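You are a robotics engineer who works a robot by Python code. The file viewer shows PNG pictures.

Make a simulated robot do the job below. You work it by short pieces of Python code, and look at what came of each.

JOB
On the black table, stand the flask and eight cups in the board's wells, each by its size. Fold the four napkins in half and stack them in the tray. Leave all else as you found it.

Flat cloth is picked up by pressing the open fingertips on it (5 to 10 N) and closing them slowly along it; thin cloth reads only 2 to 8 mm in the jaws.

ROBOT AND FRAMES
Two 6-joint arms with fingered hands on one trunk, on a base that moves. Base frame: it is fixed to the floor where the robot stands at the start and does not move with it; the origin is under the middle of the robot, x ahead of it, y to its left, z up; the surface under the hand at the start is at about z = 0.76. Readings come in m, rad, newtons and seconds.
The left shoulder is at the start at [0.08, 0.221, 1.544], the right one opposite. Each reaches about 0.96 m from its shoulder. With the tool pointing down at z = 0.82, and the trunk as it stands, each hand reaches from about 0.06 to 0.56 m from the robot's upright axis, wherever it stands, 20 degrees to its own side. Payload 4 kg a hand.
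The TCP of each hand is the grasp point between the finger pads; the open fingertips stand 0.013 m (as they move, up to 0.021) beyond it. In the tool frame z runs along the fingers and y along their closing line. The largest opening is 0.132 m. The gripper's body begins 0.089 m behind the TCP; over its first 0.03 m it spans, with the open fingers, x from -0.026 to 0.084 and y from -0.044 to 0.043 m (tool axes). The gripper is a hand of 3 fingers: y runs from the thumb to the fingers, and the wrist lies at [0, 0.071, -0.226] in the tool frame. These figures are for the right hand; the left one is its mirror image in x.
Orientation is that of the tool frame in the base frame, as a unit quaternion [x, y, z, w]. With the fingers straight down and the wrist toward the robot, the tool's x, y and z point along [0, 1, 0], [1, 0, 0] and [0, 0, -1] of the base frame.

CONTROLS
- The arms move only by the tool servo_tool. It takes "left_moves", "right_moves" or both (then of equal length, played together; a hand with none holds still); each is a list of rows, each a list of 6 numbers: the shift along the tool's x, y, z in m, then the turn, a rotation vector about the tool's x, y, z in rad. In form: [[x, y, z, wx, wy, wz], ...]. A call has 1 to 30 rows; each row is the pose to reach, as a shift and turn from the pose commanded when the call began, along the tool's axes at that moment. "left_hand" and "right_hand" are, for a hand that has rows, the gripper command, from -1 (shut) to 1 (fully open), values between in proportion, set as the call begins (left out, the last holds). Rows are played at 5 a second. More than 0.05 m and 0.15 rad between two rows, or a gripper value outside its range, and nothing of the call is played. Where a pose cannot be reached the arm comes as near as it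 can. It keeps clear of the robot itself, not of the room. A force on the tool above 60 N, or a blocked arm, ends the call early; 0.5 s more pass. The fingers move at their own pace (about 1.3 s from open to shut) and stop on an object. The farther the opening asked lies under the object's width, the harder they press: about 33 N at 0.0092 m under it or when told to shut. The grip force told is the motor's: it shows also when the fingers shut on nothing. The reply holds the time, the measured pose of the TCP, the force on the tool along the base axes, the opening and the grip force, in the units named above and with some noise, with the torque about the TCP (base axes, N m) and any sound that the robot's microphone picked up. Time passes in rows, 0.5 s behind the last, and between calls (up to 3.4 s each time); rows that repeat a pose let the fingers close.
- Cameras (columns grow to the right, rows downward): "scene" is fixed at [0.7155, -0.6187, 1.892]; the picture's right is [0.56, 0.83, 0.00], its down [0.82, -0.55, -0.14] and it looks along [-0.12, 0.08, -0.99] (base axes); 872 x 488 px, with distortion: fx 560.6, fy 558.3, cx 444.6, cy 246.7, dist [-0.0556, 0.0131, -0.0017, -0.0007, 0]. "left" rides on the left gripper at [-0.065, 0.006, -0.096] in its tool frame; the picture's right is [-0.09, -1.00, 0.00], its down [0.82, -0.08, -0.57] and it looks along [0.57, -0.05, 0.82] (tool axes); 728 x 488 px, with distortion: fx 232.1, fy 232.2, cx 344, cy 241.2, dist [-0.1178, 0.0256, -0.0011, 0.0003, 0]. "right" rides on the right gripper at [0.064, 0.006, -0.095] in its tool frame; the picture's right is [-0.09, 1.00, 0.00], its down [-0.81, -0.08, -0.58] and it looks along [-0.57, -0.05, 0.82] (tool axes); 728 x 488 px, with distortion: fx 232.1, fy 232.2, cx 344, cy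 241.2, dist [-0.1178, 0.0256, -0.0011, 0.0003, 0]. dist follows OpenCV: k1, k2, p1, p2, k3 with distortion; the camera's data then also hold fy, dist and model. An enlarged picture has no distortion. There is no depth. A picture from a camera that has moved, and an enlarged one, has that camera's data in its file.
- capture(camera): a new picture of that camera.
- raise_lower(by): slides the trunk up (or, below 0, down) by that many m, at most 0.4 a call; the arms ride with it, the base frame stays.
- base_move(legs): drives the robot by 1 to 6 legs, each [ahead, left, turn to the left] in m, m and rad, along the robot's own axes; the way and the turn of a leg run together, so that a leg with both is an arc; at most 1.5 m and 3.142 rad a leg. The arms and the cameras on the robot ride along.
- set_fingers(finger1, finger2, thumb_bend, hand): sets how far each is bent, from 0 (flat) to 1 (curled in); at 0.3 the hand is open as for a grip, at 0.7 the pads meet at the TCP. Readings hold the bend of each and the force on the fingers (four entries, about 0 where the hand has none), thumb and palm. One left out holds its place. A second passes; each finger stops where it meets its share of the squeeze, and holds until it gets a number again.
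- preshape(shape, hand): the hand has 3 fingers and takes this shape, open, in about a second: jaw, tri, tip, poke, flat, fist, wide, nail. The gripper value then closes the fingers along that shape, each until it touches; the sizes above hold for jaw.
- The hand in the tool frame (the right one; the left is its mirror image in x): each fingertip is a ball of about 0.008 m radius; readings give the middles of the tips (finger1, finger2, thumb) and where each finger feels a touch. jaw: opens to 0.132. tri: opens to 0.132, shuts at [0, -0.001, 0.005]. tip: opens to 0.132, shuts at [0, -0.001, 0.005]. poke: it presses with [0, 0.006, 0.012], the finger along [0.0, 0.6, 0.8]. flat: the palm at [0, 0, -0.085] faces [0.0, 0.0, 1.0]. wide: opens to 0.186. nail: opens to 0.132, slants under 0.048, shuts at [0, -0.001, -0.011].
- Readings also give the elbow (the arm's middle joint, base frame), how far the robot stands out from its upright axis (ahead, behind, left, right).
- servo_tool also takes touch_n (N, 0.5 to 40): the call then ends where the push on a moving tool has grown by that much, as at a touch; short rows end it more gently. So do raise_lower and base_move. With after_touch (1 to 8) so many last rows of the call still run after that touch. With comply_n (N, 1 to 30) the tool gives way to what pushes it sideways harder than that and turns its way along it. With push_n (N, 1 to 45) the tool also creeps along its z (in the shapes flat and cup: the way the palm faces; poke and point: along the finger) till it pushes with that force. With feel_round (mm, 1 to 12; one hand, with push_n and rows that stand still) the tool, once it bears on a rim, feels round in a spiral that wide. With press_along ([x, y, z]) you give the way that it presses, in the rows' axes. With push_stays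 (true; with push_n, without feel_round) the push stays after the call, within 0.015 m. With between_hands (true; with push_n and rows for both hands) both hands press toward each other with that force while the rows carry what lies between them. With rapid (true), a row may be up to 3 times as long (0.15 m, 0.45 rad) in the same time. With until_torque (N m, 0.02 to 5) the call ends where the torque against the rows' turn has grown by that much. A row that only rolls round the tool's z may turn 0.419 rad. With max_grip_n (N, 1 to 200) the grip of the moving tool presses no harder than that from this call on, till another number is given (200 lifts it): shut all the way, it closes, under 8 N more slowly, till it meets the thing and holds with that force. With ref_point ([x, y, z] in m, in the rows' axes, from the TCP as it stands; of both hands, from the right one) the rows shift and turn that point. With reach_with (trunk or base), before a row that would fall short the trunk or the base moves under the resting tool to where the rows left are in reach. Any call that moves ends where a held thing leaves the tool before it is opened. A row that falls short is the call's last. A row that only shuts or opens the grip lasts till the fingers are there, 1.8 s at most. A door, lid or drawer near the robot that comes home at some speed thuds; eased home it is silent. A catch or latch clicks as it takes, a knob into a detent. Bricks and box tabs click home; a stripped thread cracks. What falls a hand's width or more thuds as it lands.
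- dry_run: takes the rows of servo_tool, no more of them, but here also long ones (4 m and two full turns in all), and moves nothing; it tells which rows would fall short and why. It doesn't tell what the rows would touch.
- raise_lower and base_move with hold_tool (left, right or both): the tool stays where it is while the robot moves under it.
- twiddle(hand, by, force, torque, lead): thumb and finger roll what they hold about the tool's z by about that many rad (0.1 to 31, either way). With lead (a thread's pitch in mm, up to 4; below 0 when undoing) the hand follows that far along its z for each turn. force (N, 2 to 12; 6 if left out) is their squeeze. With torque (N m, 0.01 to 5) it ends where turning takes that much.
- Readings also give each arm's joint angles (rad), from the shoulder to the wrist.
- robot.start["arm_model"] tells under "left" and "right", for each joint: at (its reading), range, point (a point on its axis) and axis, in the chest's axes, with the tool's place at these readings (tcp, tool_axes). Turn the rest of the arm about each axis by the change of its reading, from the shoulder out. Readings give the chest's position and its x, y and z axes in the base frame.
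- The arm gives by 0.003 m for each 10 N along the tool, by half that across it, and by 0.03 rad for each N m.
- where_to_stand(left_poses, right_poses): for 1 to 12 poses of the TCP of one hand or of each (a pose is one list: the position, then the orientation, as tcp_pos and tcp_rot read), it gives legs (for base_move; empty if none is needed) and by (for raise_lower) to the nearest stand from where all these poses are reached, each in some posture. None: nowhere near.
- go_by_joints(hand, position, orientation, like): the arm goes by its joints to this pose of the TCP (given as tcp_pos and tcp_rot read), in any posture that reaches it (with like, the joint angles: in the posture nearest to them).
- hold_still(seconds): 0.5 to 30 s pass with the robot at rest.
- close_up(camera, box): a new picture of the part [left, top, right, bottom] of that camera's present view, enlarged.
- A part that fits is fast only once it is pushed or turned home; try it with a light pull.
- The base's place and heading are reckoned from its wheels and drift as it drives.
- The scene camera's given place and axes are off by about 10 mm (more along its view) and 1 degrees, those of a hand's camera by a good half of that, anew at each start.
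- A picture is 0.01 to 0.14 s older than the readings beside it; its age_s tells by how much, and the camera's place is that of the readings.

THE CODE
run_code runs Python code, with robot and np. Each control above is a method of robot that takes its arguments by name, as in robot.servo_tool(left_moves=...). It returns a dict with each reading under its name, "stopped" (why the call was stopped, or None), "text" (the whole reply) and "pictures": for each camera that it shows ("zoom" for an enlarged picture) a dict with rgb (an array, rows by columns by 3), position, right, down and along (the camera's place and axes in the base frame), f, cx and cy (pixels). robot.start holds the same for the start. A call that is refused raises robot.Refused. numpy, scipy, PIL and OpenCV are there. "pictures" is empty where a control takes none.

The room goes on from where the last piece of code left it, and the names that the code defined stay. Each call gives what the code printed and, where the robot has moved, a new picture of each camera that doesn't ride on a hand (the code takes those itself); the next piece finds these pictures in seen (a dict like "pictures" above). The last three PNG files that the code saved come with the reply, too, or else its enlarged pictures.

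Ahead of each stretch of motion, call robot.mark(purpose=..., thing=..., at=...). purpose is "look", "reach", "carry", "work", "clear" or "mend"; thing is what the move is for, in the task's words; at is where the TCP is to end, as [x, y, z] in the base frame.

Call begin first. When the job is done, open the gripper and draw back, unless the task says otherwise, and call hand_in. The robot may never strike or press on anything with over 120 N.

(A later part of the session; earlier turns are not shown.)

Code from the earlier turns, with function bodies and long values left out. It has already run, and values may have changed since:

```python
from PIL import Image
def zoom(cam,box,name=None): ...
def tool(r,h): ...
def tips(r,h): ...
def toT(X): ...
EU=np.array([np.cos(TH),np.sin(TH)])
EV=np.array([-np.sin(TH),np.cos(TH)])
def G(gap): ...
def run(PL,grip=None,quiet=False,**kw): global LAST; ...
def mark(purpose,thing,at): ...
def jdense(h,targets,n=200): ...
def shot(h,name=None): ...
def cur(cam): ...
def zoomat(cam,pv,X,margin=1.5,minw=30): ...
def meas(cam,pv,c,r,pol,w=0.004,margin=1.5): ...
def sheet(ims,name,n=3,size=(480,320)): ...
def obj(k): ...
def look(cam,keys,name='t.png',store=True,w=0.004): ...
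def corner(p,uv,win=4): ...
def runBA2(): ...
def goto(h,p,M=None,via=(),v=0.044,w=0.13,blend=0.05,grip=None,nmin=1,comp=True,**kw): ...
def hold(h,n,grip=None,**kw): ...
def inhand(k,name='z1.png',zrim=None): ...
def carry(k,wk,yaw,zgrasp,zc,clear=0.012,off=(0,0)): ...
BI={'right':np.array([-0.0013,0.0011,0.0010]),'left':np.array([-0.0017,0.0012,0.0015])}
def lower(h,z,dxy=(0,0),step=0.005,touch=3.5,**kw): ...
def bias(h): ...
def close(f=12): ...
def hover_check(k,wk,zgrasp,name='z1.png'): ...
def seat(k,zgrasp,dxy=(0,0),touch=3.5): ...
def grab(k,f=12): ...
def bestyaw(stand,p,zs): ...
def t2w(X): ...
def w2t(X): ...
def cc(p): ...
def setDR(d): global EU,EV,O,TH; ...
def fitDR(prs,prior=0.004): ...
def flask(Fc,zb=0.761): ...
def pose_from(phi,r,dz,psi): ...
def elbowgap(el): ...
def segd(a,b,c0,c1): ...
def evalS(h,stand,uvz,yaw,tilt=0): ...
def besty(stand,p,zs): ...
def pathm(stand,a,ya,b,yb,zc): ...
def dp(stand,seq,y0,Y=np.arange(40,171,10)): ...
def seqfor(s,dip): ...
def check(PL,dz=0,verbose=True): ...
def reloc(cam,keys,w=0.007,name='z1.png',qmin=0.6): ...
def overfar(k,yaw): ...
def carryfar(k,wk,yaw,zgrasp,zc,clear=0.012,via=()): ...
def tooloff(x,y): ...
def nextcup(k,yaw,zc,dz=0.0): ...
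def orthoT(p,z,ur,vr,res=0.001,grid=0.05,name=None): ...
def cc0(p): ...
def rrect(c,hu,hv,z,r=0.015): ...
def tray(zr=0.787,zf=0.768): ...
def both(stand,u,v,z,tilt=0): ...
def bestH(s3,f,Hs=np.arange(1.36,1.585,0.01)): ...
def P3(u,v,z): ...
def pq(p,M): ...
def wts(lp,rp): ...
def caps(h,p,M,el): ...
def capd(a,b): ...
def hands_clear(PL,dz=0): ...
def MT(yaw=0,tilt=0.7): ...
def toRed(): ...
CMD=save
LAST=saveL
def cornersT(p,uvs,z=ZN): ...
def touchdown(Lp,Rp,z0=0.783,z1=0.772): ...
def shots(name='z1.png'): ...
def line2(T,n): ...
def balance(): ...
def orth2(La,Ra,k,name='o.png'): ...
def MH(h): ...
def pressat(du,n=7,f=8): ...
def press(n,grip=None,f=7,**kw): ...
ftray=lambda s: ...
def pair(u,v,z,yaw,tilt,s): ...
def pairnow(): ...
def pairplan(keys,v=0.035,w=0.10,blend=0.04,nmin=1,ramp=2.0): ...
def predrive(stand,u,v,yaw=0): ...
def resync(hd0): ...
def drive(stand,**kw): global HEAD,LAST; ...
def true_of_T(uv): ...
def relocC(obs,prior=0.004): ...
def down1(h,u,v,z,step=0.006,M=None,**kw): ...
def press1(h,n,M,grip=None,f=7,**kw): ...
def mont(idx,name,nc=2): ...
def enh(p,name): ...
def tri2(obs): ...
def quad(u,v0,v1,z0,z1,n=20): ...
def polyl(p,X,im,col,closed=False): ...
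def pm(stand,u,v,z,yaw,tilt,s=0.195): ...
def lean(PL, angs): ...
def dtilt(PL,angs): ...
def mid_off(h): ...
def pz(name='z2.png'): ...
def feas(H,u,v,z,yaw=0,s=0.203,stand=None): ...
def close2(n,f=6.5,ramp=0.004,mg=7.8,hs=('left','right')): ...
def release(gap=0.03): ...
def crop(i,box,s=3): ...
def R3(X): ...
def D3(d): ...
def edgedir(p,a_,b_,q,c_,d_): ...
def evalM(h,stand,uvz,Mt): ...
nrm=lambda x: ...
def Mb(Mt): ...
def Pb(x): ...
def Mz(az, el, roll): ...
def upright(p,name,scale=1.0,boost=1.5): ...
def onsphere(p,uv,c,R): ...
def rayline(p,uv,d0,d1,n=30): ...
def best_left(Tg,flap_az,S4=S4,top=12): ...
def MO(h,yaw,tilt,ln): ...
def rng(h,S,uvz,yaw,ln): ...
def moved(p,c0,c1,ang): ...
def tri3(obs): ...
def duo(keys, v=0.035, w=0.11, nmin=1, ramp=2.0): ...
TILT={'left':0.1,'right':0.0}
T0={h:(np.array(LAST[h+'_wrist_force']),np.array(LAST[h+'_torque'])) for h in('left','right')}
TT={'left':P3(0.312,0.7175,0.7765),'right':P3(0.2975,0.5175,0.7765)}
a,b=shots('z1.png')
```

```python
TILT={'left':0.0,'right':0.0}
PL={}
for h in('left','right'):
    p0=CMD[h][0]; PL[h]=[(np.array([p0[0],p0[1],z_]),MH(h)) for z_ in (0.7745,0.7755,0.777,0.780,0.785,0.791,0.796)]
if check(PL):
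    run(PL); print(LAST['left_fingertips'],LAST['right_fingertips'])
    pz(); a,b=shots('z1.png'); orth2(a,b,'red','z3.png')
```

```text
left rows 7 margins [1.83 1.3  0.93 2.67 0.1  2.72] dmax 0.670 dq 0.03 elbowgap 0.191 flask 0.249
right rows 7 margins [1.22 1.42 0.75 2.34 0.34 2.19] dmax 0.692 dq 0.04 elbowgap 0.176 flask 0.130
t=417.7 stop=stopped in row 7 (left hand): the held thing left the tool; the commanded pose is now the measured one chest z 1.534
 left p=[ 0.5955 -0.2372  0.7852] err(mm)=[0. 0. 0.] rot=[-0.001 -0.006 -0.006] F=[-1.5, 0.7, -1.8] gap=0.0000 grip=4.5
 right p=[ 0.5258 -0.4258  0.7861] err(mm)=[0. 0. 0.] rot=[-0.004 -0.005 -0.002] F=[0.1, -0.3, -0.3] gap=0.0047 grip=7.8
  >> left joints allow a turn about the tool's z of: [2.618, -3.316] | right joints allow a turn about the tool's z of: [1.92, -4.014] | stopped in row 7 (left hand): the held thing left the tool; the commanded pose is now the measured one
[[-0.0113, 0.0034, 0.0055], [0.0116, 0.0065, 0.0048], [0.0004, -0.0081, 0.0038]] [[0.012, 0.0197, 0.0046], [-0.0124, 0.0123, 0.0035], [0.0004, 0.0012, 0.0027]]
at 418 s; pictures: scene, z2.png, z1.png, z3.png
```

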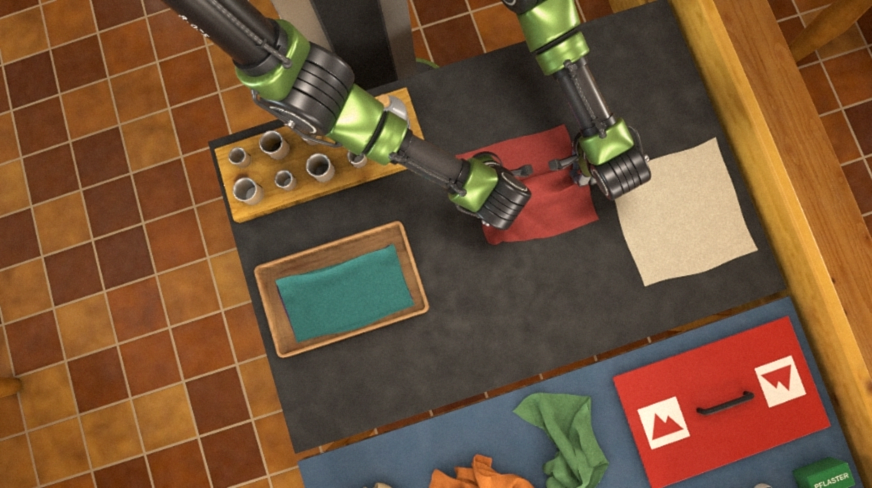

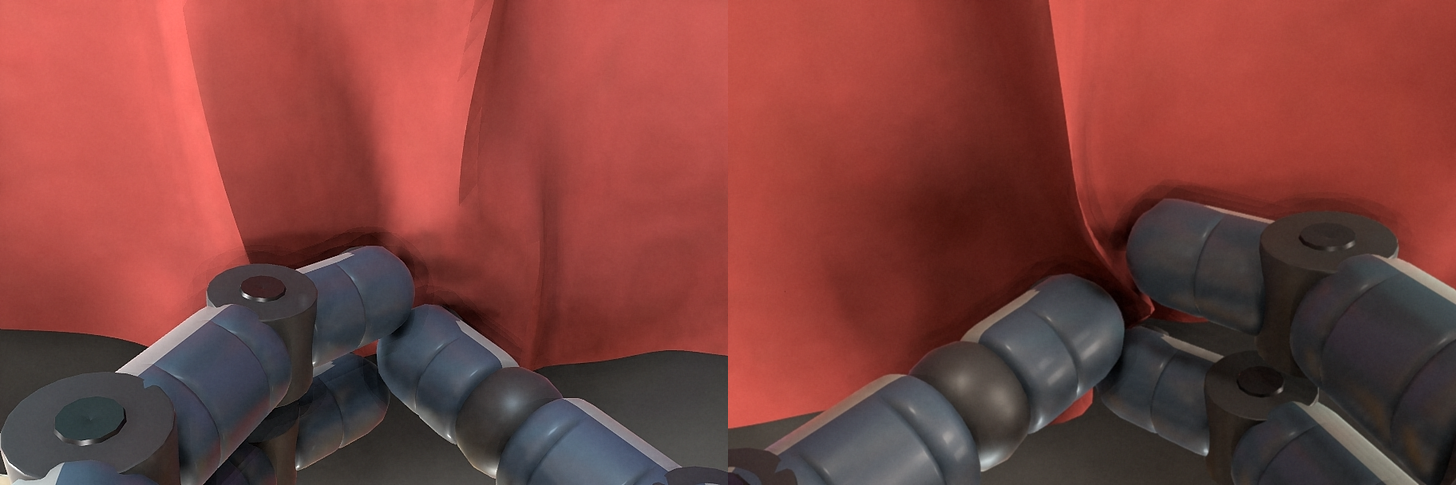

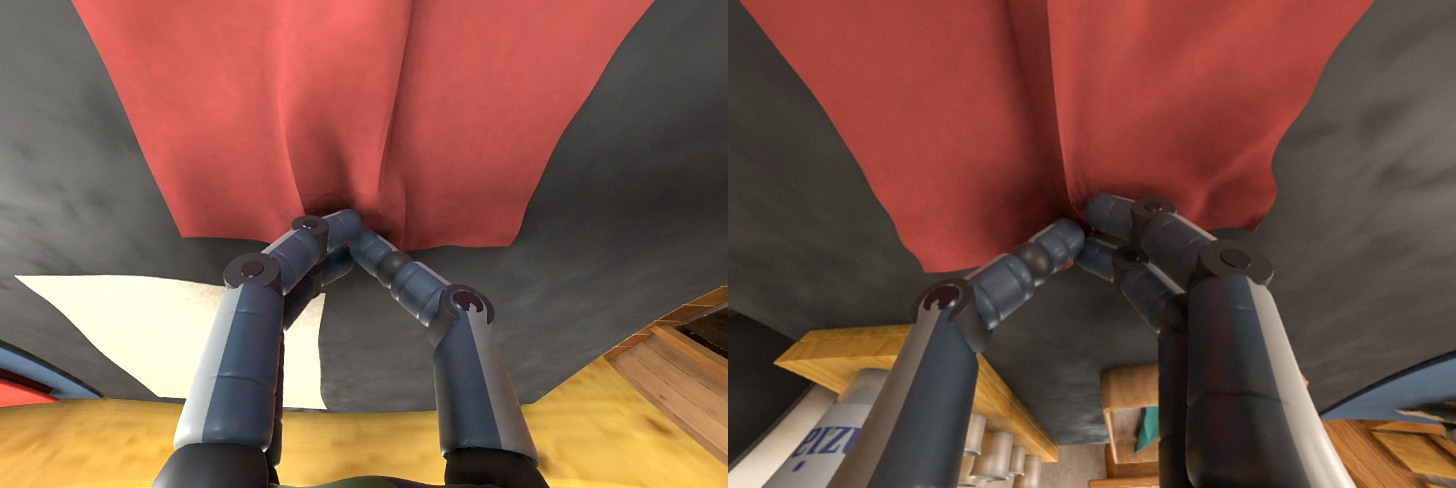

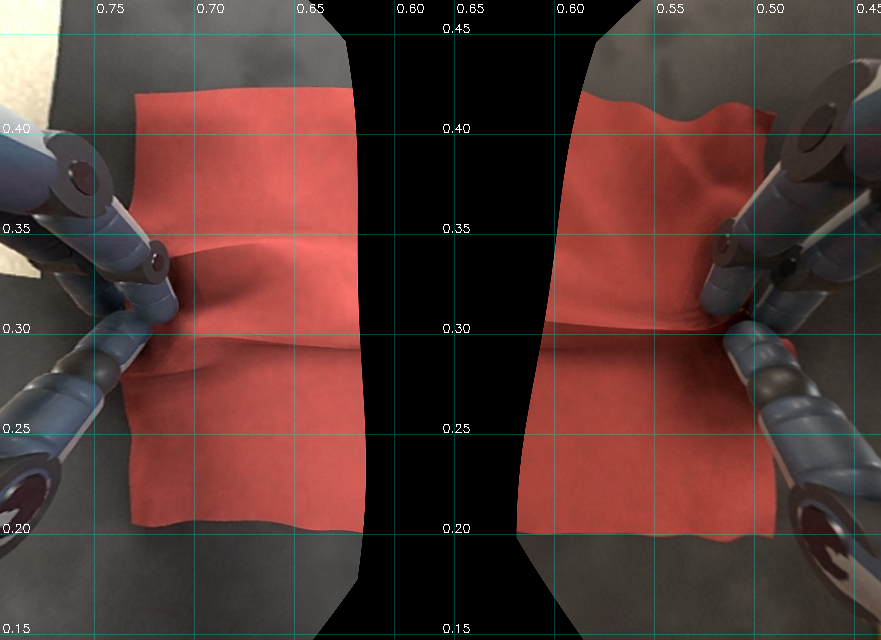

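```python
pl=CMD['left'][0]; pr=CMD['right'][0]
PL={'left':[(np.array([pl[0],pl[1],z_]),MT(-3,t_)) for z_,t_ in ((0.789,0),(0.794,1),(0.799,2),(0.802,2),(0.803,2))],
    'right':[(np.array([pr[0],pr[1],z_]),MT(-3,t_)) for z_,t_ in ((0.790,0),(0.796,0),(0.802,0),(0.808,0),(0.811,0))]}
if check(PL):
    mark('mend','red napkin, left pinch',pl)
    run(PL); print(LAST['left_fingertips'],LAST['right_fingertips'])
    pz(); a,b=shots('z1.png'); orth2(a,b,'red','z3.png')
```

```text
left rows 5 margins [1.82 1.27 1.02 2.67 0.09 2.71] dmax 0.658 dq 0.05 elbowgap 0.179 flask 0.247
right rows 5 margins [1.23 1.39 0.86 2.33 0.29 2.16] dmax 0.679 dq 0.04 elbowgap 0.170 flask 0.130
t=419.4 stop=None chest z 1.534
 left p=[ 0.5951 -0.2372  0.8029] err(mm)=[-0.4  0.  -0.1] rot=[-0.001 -0.005 -0.005] F=[-1.0, 0.3, -1.5] gap=0.0000 grip=7.6
 right p=[ 0.5253 -0.4264  0.8111] err(mm)=[-0.5 -0.6  0.1] rot=[-0.004 -0.005 -0.002] F=[-0.5, -0.3, -0.8] gap=0.0046 grip=8.0
  >> left joints allow a turn about the tool's z of: [2.618, -3.316] | right joints allow a turn about the tool's z of: [1.92, -4.014]
[[-0.0122, 0.0018, 0.0035], [0.0122, 0.0037, 0.0042], [-0.0001, -0.0054, 0.003]] [[0.012, 0.0197, 0.0046], [-0.0124, 0.0123, 0.0035], [0.0004, 0.0012, 0.0027]]
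at 419 s; pictures: scene, z2.png, z1.png, z3.png
```

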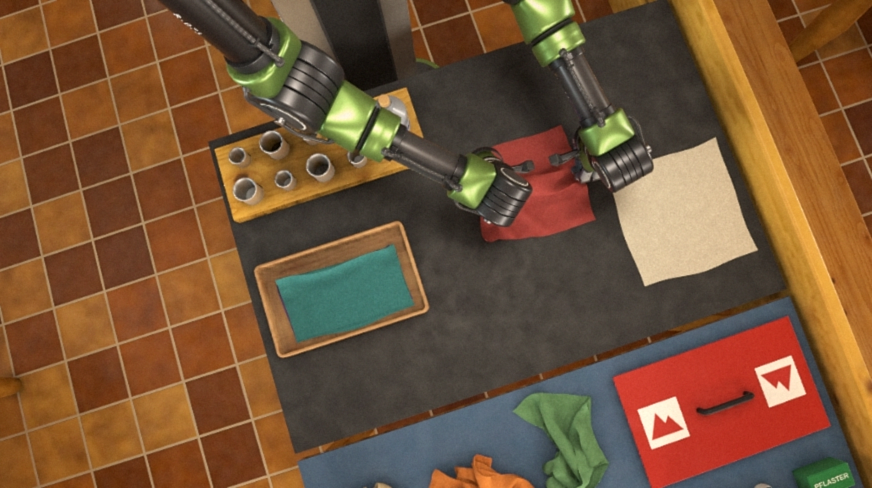

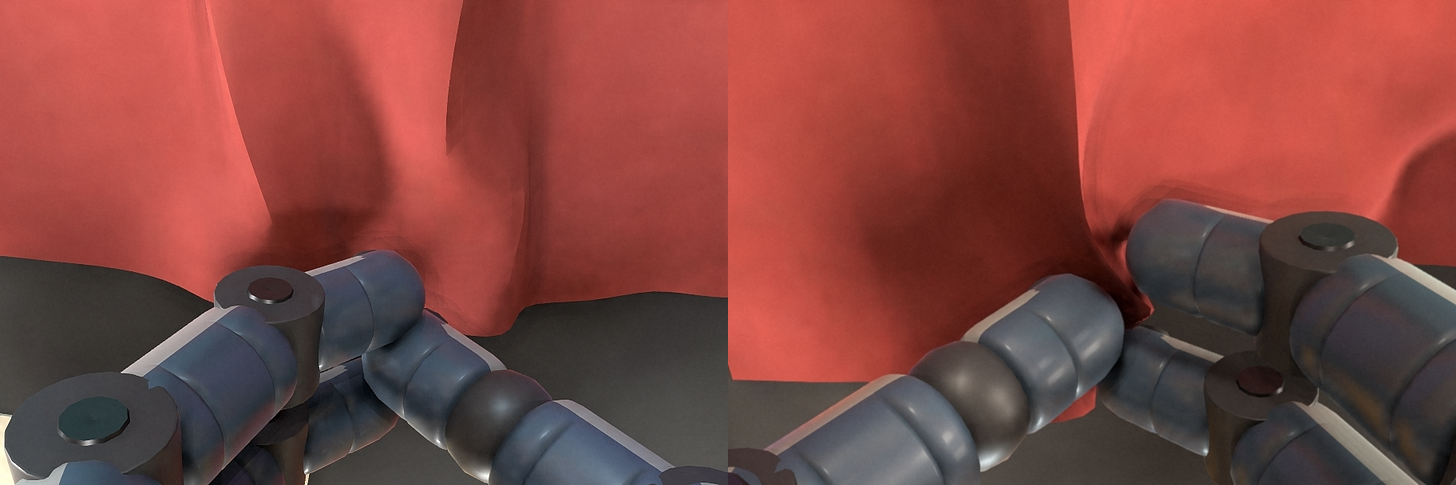

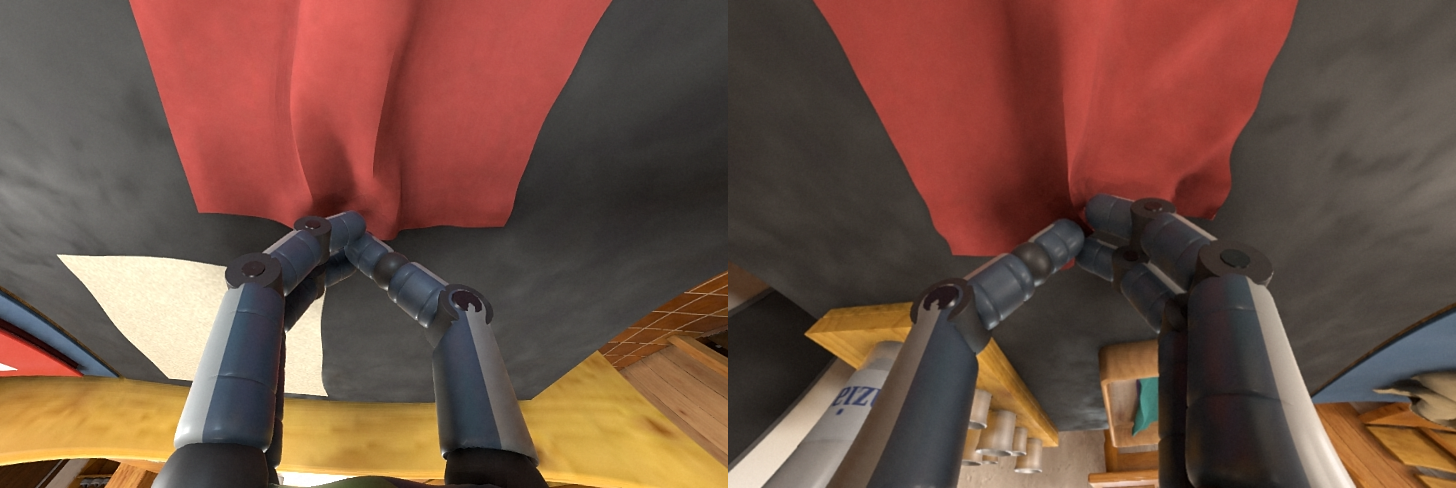

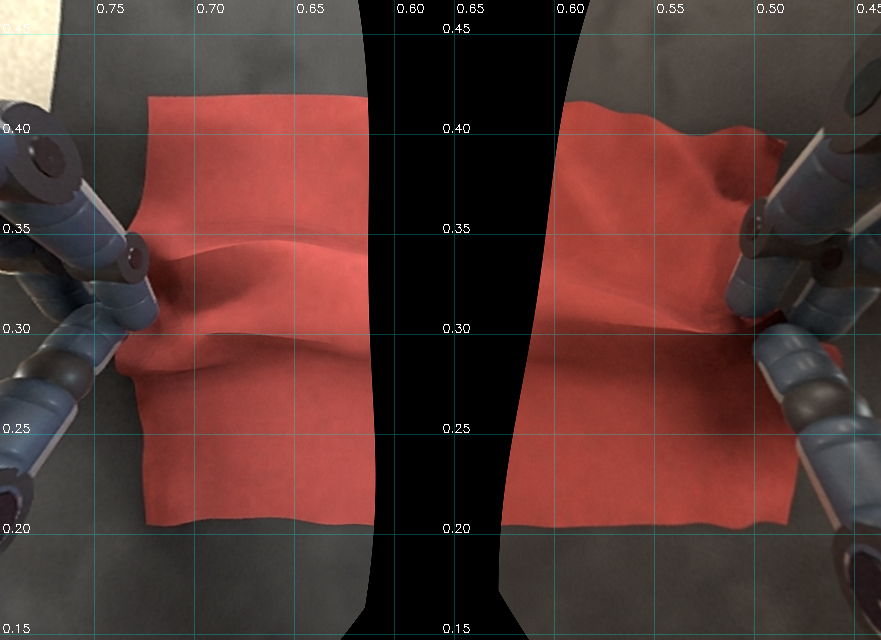

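```python
TILT={'left':-0.7,'right':0.0}
T0['left']=(np.array(LAST['left_wrist_force']),np.array(LAST['left_torque']))
tgt=P3(0.3125,0.7055,0.7765)-BI['left']; p0=CMD['left'][0]
PL={'left':[(p0+(tgt-p0)*[f,f,g],MT(-3,t_)) for f,g,t_ in ((0.15,0,2),(0.45,0.0,1.5),(0.8,0.1,1),(1,0.35,0.3),(1,0.65,-0.3),(1,0.9,-0.7),(1,1,-0.7))]}
if check(PL) and hands_clear(PL):
    mark('mend','red napkin, left pinch',tgt)
    run(PL,grip={'left':G(0.072)})
    print(LAST['left_fingertips']); pz(); a=shot('left','z1.png')
```

```text
left rows 7 margins [1.83 1.26 0.95 2.67 0.08 2.71] dmax 0.668 dq 0.05 elbowgap 0.179 flask 0.245
hand-hand 0.019  hand-flask 0.128  zmin 0.777 vmax 0.717
t=421.2 stop=None chest z 1.534
 left p=[ 0.592  -0.2499  0.7774] err(mm)=[-0.1 -0.4 -0.1] rot=[-0.002 -0.008 -0.006] F=[-1.7, 0.8, -1.8] gap=0.0715 grip=0.0
  >> left joints allow a turn about the tool's z of: [2.618, -3.316]
[[-0.0127, 0.0442, 0.0047], [0.0126, 0.0441, 0.0051], [-0.0001, -0.0454, 0.0034]]
at 421 s; pictures: scene, z2.png, z1.png
```

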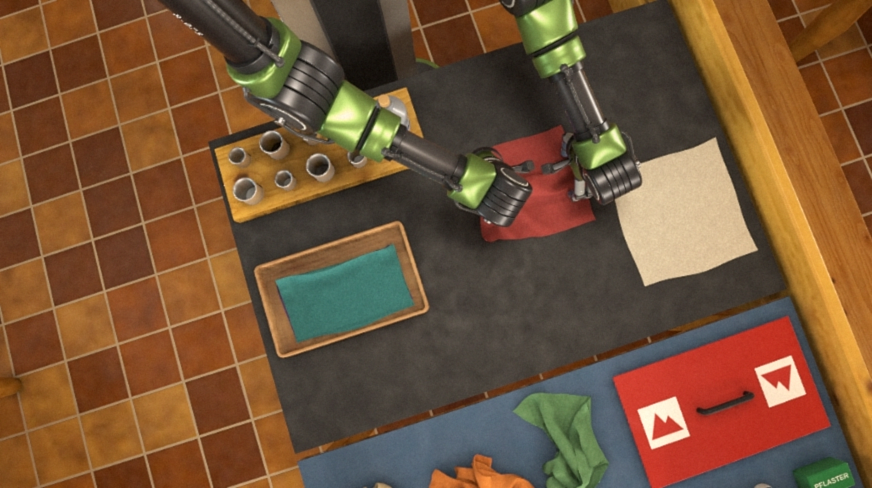

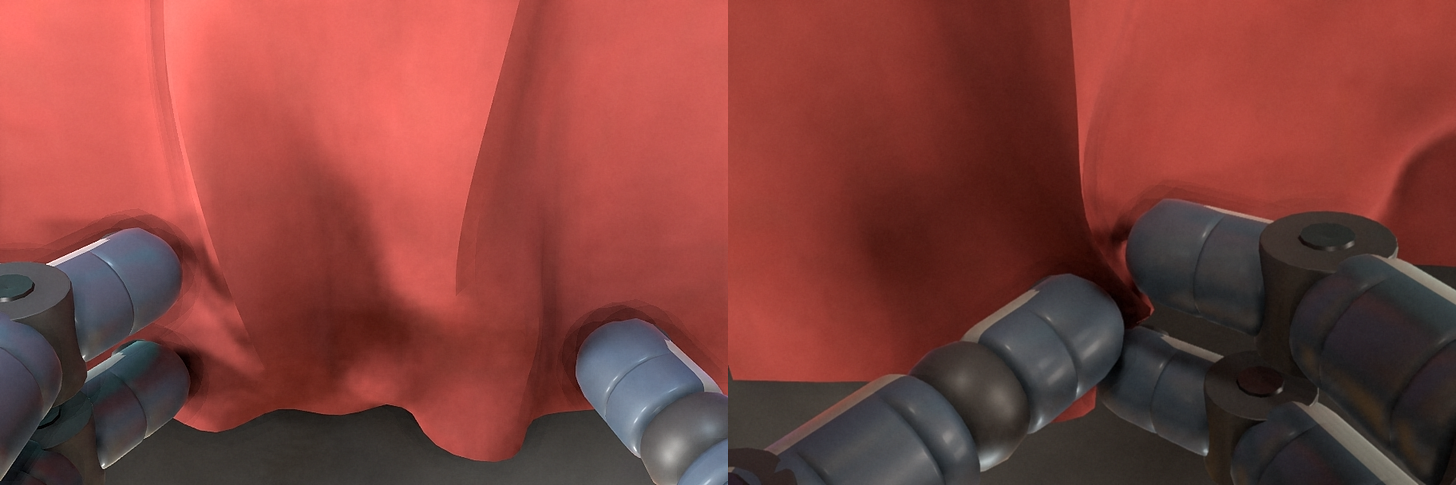

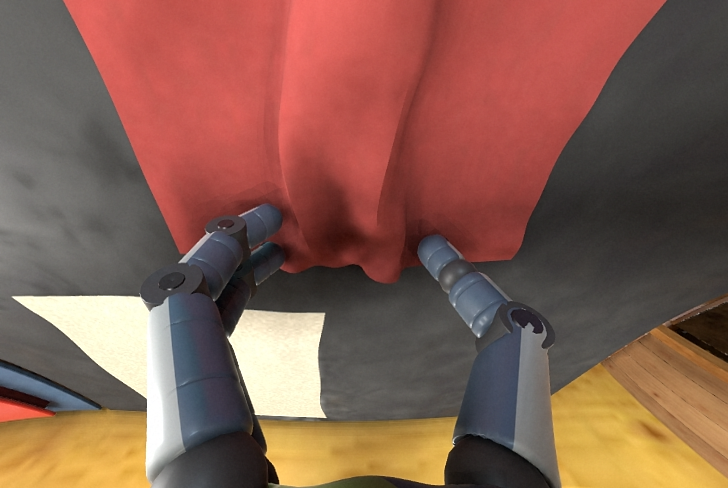

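```python
TILT['left']=-0.45
p0=CMD['left'][0].copy(); n=23
A={'left':[(p0-[0,0,0.003*min(1,(i+1)/2)+0.004*min(1,(i+1)/(n*0.75))],MH('left')) for i in range(n)]}
r=run(A,grip={'left':-1},push_n=6,max_grip_n=7.8)
p,M=tool(r,'left'); CMD['left']=(np.array([*p0[:2],p[2]-0.0018]),MH('left')) if not (r['stopped'] and 'measured' in r['stopped']) else (p-BI['left']*[1,1,0],M)
print(r['left_fingertips'],r['left_finger forces'])
l=zoom('left',[270,170,440,290],'z2.png'); a,b=shots('z1.png'); orth2(a,b,'red','z3.png')
```

```text
t=426.4 stop=None chest z 1.534
 left p=[ 0.5946 -0.2505  0.7737] err(mm)=[0. 0. 0.] rot=[-0.002 -0.015 -0.006] F=[1.4, -0.7, 3.2] gap=0.0173 grip=8.2
  >> left joints allow a turn about the tool's z of: [2.618, -3.316]
[[-0.0119, 0.0279, 0.0041], [0.0117, 0.0304, 0.0037], [0.0001, 0.005, 0.0]] [0.1, 0.0, 0.0, 0.0, 0.0, 0.1]
at 427 s; pictures: scene, z2.png, z1.png, z3.png
```

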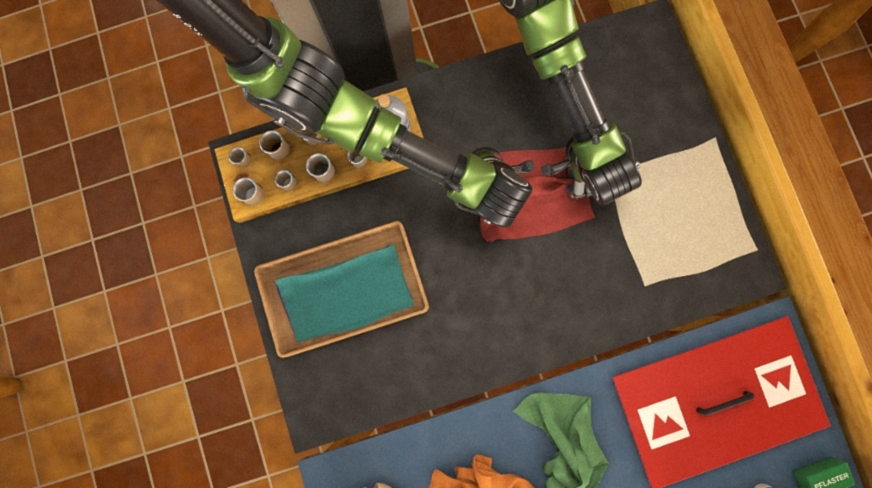

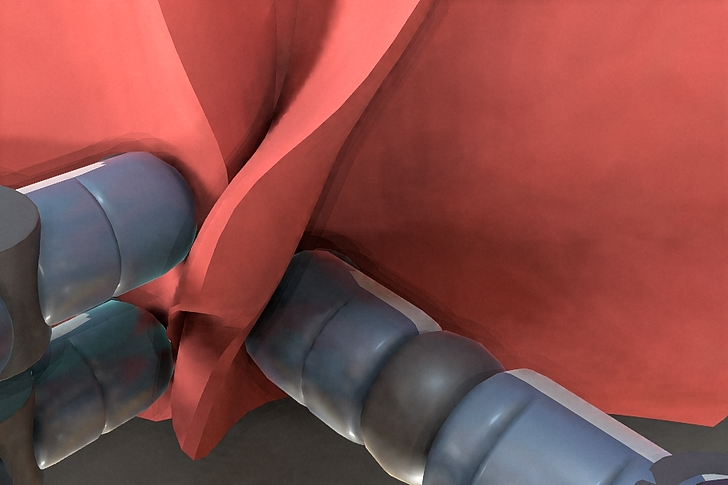

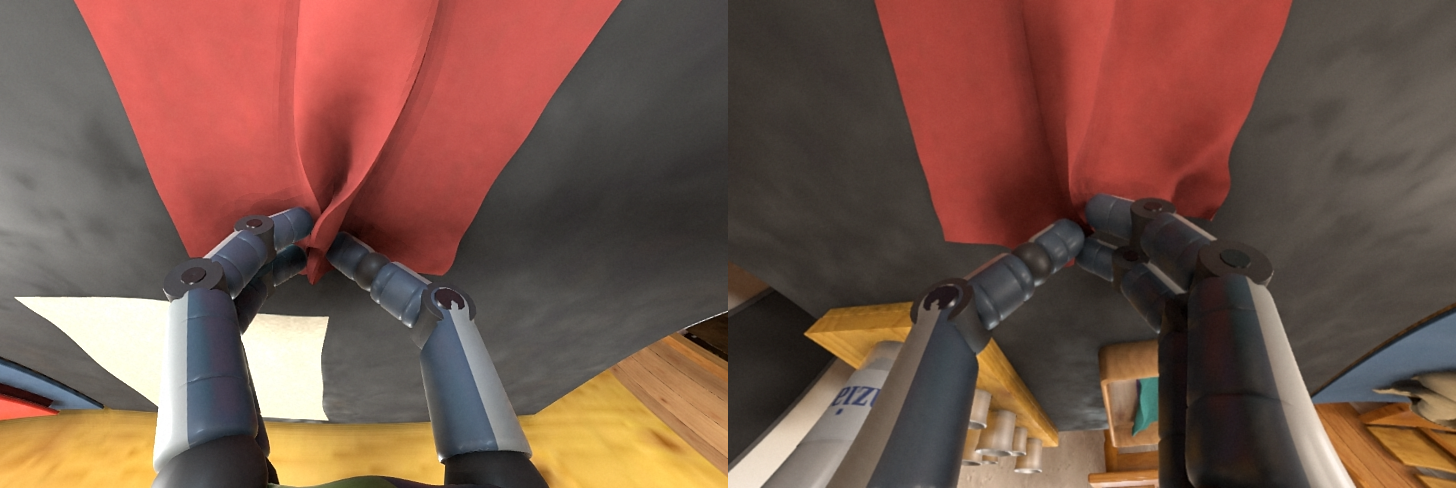

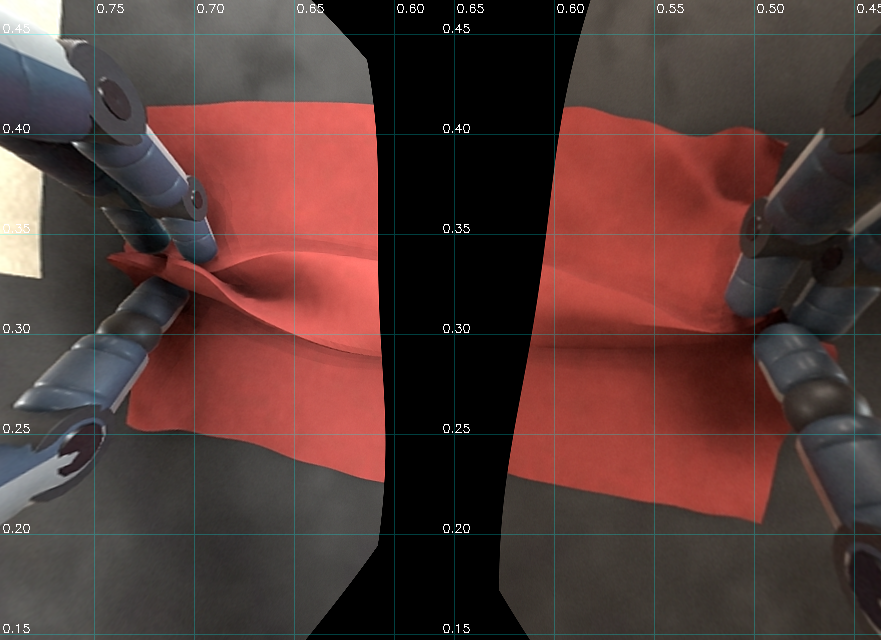

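```python
TILT={'left':0.0,'right':0.0}
pl=CMD['left'][0].copy(); tgt=P3(0.303,0.706,0.812)-BI['left']
PL={'left':[(np.array([*(pl+(tgt-pl)*f)[:2],z_]),MT(-3,t_)) for f,z_,t_ in ((0,0.7735,-0.3),(0,0.7745,0),(0,0.776,0),(0,0.7785,0),(0.05,0.783,0.5),(0.2,0.790,1),(0.5,0.799,2),(0.8,0.807,3),(1,0.812,4))]}
if check(PL) and hands_clear(PL):
    mark('work','red napkin',tgt)
    run(PL); print(LAST['left_fingertips'],LAST['right_fingertips'])
    pz(); a,b=shots('z1.png'); orth2(a,b,'red','z3.png')
```

```text
left rows 9 margins [1.84 1.2  0.93 2.69 0.07 2.72] dmax 0.670 dq 0.08 elbowgap 0.156 flask 0.239
hand-hand 0.017  hand-flask 0.128  zmin 0.773 vmax 0.706
t=428.8 stop=None chest z 1.534
 left p=[ 0.5829 -0.2469  0.8119] err(mm)=[-0.2 -0.5 -0.1] rot=[ 0.003 -0.002 -0.005] F=[-1.6, 0.5, -2.0] gap=0.0110 grip=7.5
  >> left joints allow a turn about the tool's z of: [2.618, -3.316]
[[-0.0116, 0.0237, 0.004], [0.0121, 0.0264, 0.0038], [0.0006, 0.0064, 0.0009]] [[0.0121, 0.0177, 0.0042], [-0.0124, 0.0123, 0.0035], [0.0, 0.002, 0.002]]
at 430 s; pictures: scene, z2.png, z1.png, z3.png
```

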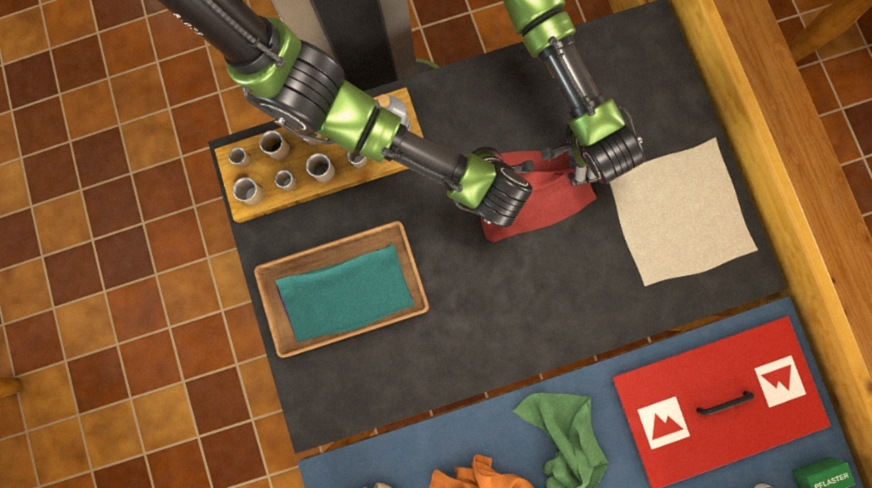

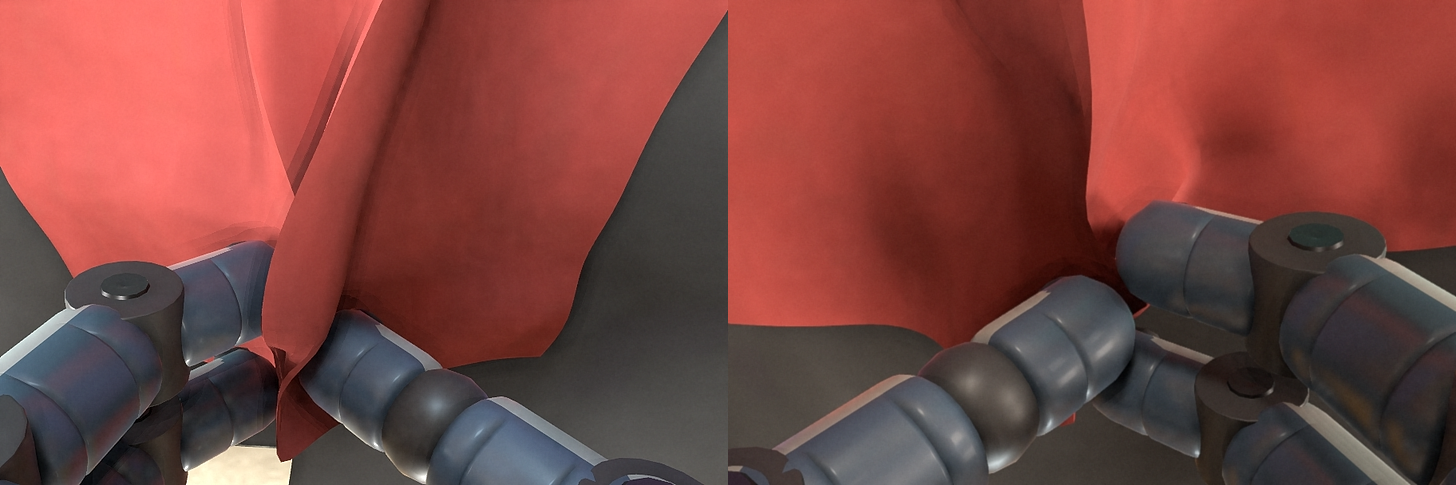

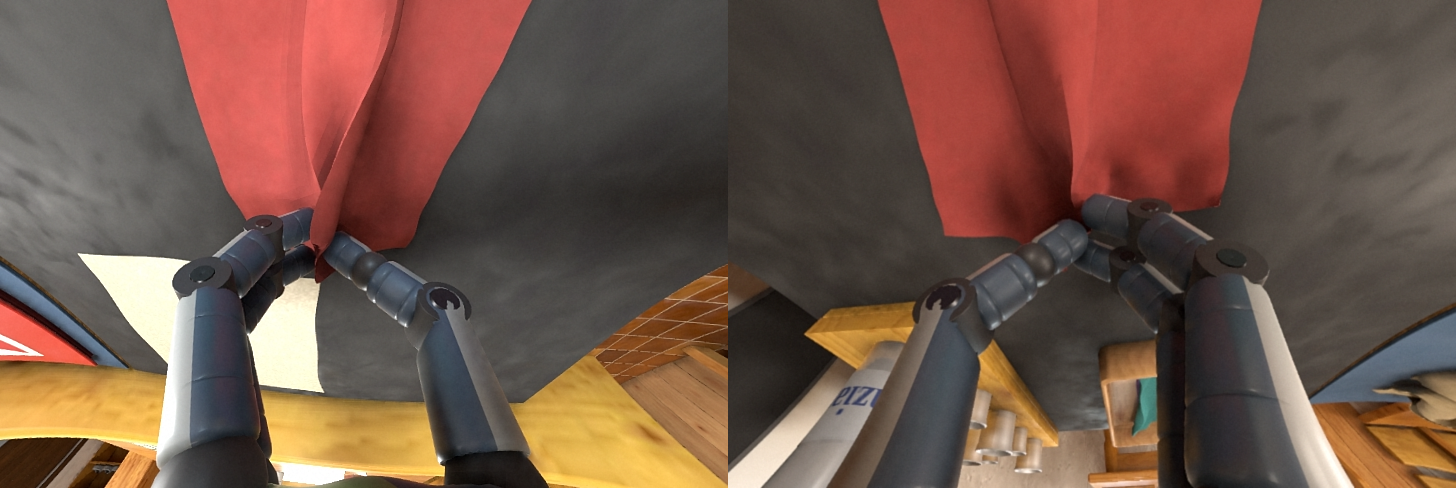

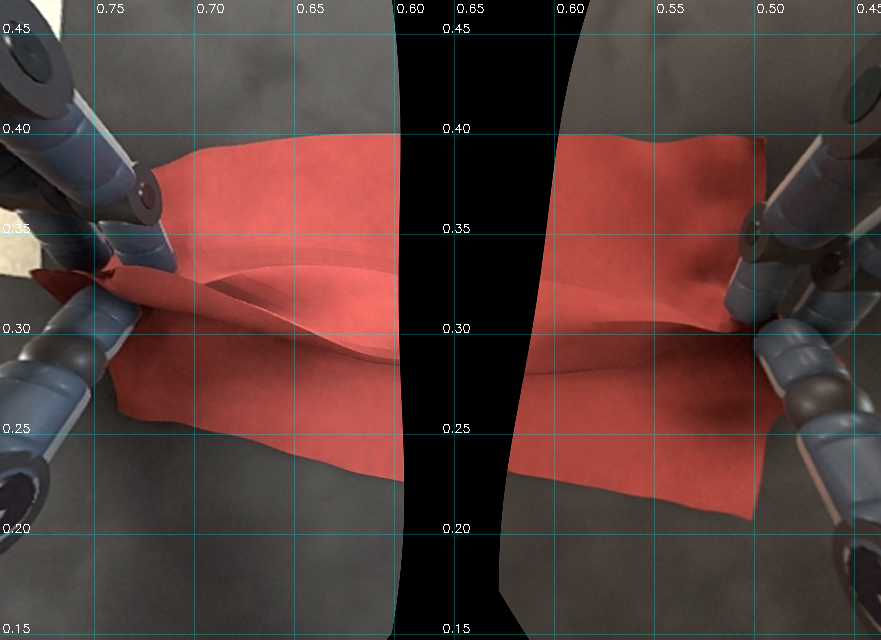

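```python
r_=zoom('right',[300,185,410,280],'z2.png')
im=np.array(Image.open('z2.png')); Image.fromarray((255*(im/255.)**(1/1.7)).astype(np.uint8)).save('z2.png')
l=zoom('left',[270,170,400,290]); Image.fromarray((255*(l['rgb']/255.)**(1/1.3)).astype(np.uint8)).save('z1.png')
z3=zoom('scene',[470,130,620,250],'z3.png')
print(LAST['left_wrist_force'],LAST['right_wrist_force'],LAST['right_finger_gap'])
```

```text
[-1.6, 0.5, -2.0] [0.1, -1.0, -0.2] 0.0038
at 430 s; pictures: z2.png, z1.png, z3.png
```

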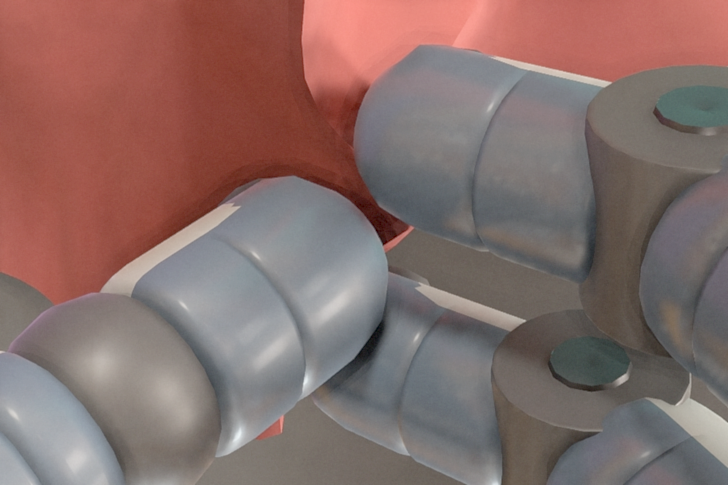

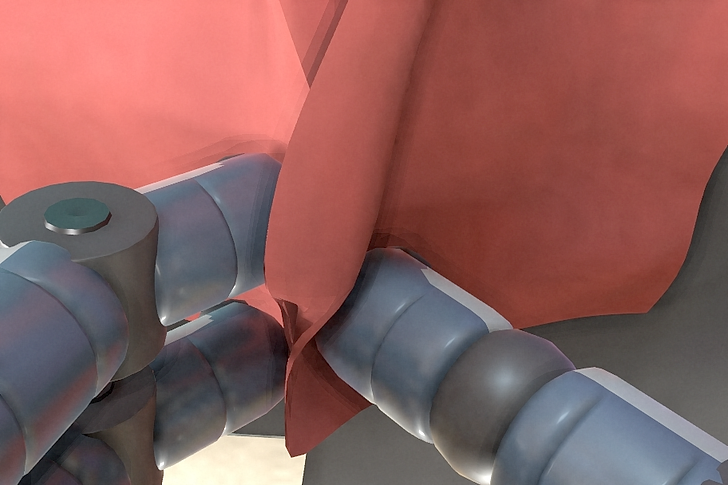

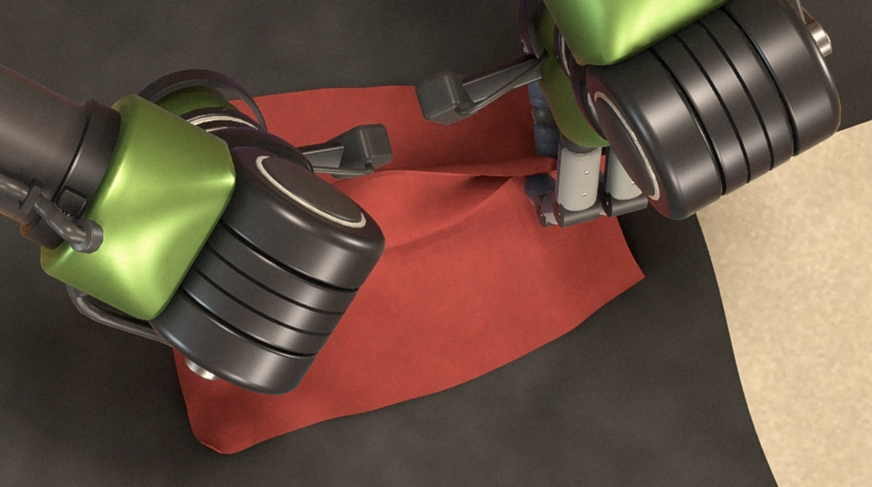

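```python
pr=CMD['right'][0].copy(); d=np.r_[EU*0.007,0]
PL={'right':[(pr+d*f+[0,0,-dz],MT(-3,0)) for f,dz in ((0,0),(0.5,0.001),(1,0.005),(1,0.011),(1,0.016))]}
if check(PL) and hands_clear(PL):
    mark('mend','red napkin, deeper right pinch',PL['right'][-1][0])
    run(PL,grip={'right':G(0.026)}); print(LAST['right_fingertips'])
    pz(); a,b=shots('z1.png')
```

```text
right rows 5 margins [1.23 1.39 0.86 2.33 0.29 2.16] dmax 0.679 dq 0.03 elbowgap 0.170 flask 0.131
hand-hand 0.017  hand-flask 0.128  zmin 0.795 vmax 0.706
t=431.7 stop=None chest z 1.534
 right p=[ 0.5325 -0.4277  0.7949] err(mm)=[-0.   0.1 -0.1] rot=[-0.004 -0.005 -0.002] F=[-0.2, -0.5, 0.1] gap=0.0257 grip=0.0
  >> right joints allow a turn about the tool's z of: [1.92, -4.014]
[[0.0117, 0.0211, 0.0053], [-0.0125, 0.0207, 0.0051], [0.0001, -0.0222, 0.0033]]
at 432 s; pictures: scene, z2.png, z1.png
```

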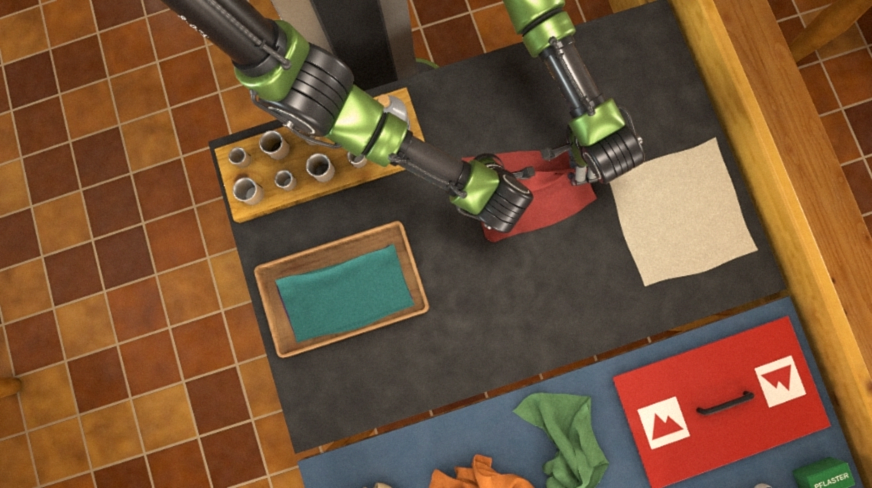

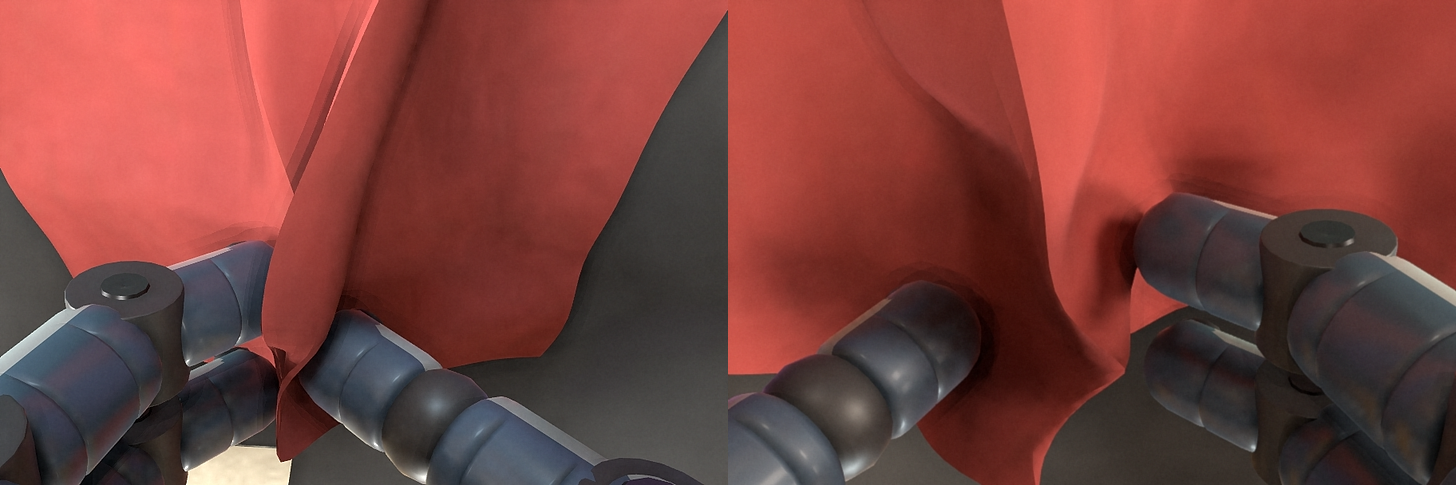

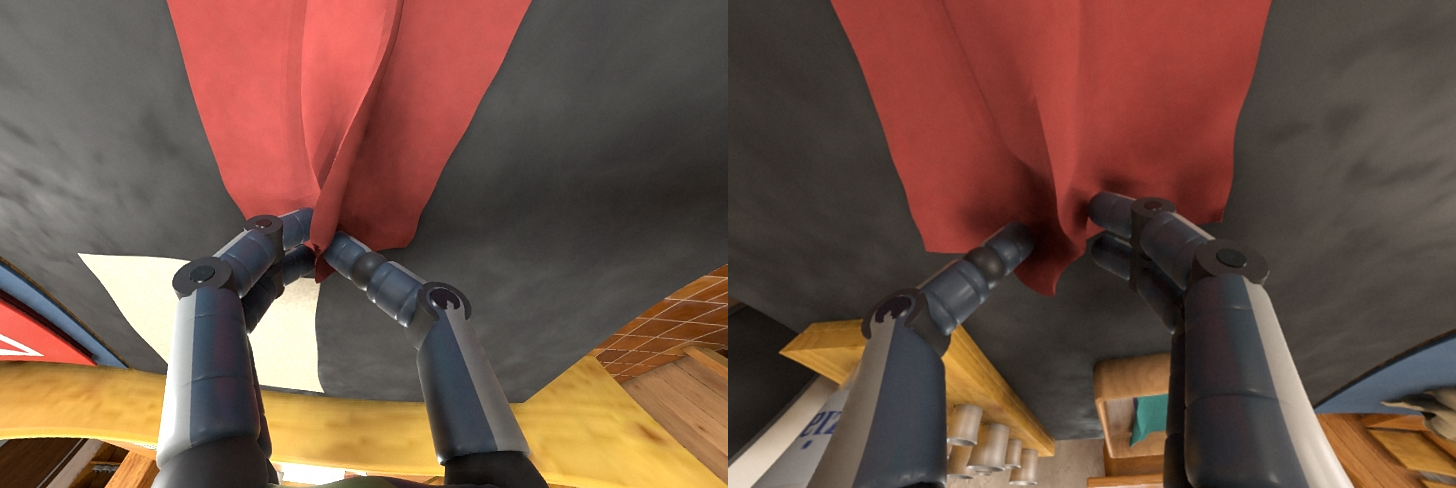

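```python
pr=CMD['right'][0].copy(); d=np.r_[EV*0.006+EU*0.001,-0.003]
PL={'right':[(pr+d*f,Mb(MO('right',-3,0,5*f))) for f in (0.5,1,1,1,1,1,1,1,1,1)]}
if check(PL) and hands_clear(PL):
    run(PL,grip={'right':-1},max_grip_n=7.8); print(LAST['right_fingertips'])
    r_=zoom('right',[280,170,420,300]); Image.fromarray((255*(r_['rgb']/255.)**(1/1.5)).astype(np.uint8)).save('z2.png')
```

```text
right rows 10 margins [1.25 1.41 0.88 2.3  0.36 2.24] dmax 0.677 dq 0.04 elbowgap 0.177 flask 0.130
hand-hand 0.022  hand-flask 0.134  zmin 0.792 vmax 0.706
t=433.8 stop=None chest z 1.534
 right p=[ 0.5349 -0.422   0.792 ] err(mm)=[-0.3  0.3  0. ] rot=[-0.004 -0.009 -0.003] F=[-0.5, -0.5, -0.4] gap=0.0000 grip=7.5
  >> right joints allow a turn about the tool's z of: [2.094, -4.014]
[[0.0111, 0.0051, 0.0066], [-0.0118, 0.0049, 0.0059], [-0.0009, -0.0086, 0.005]]
at 434 s; pictures: scene, z2.png
```

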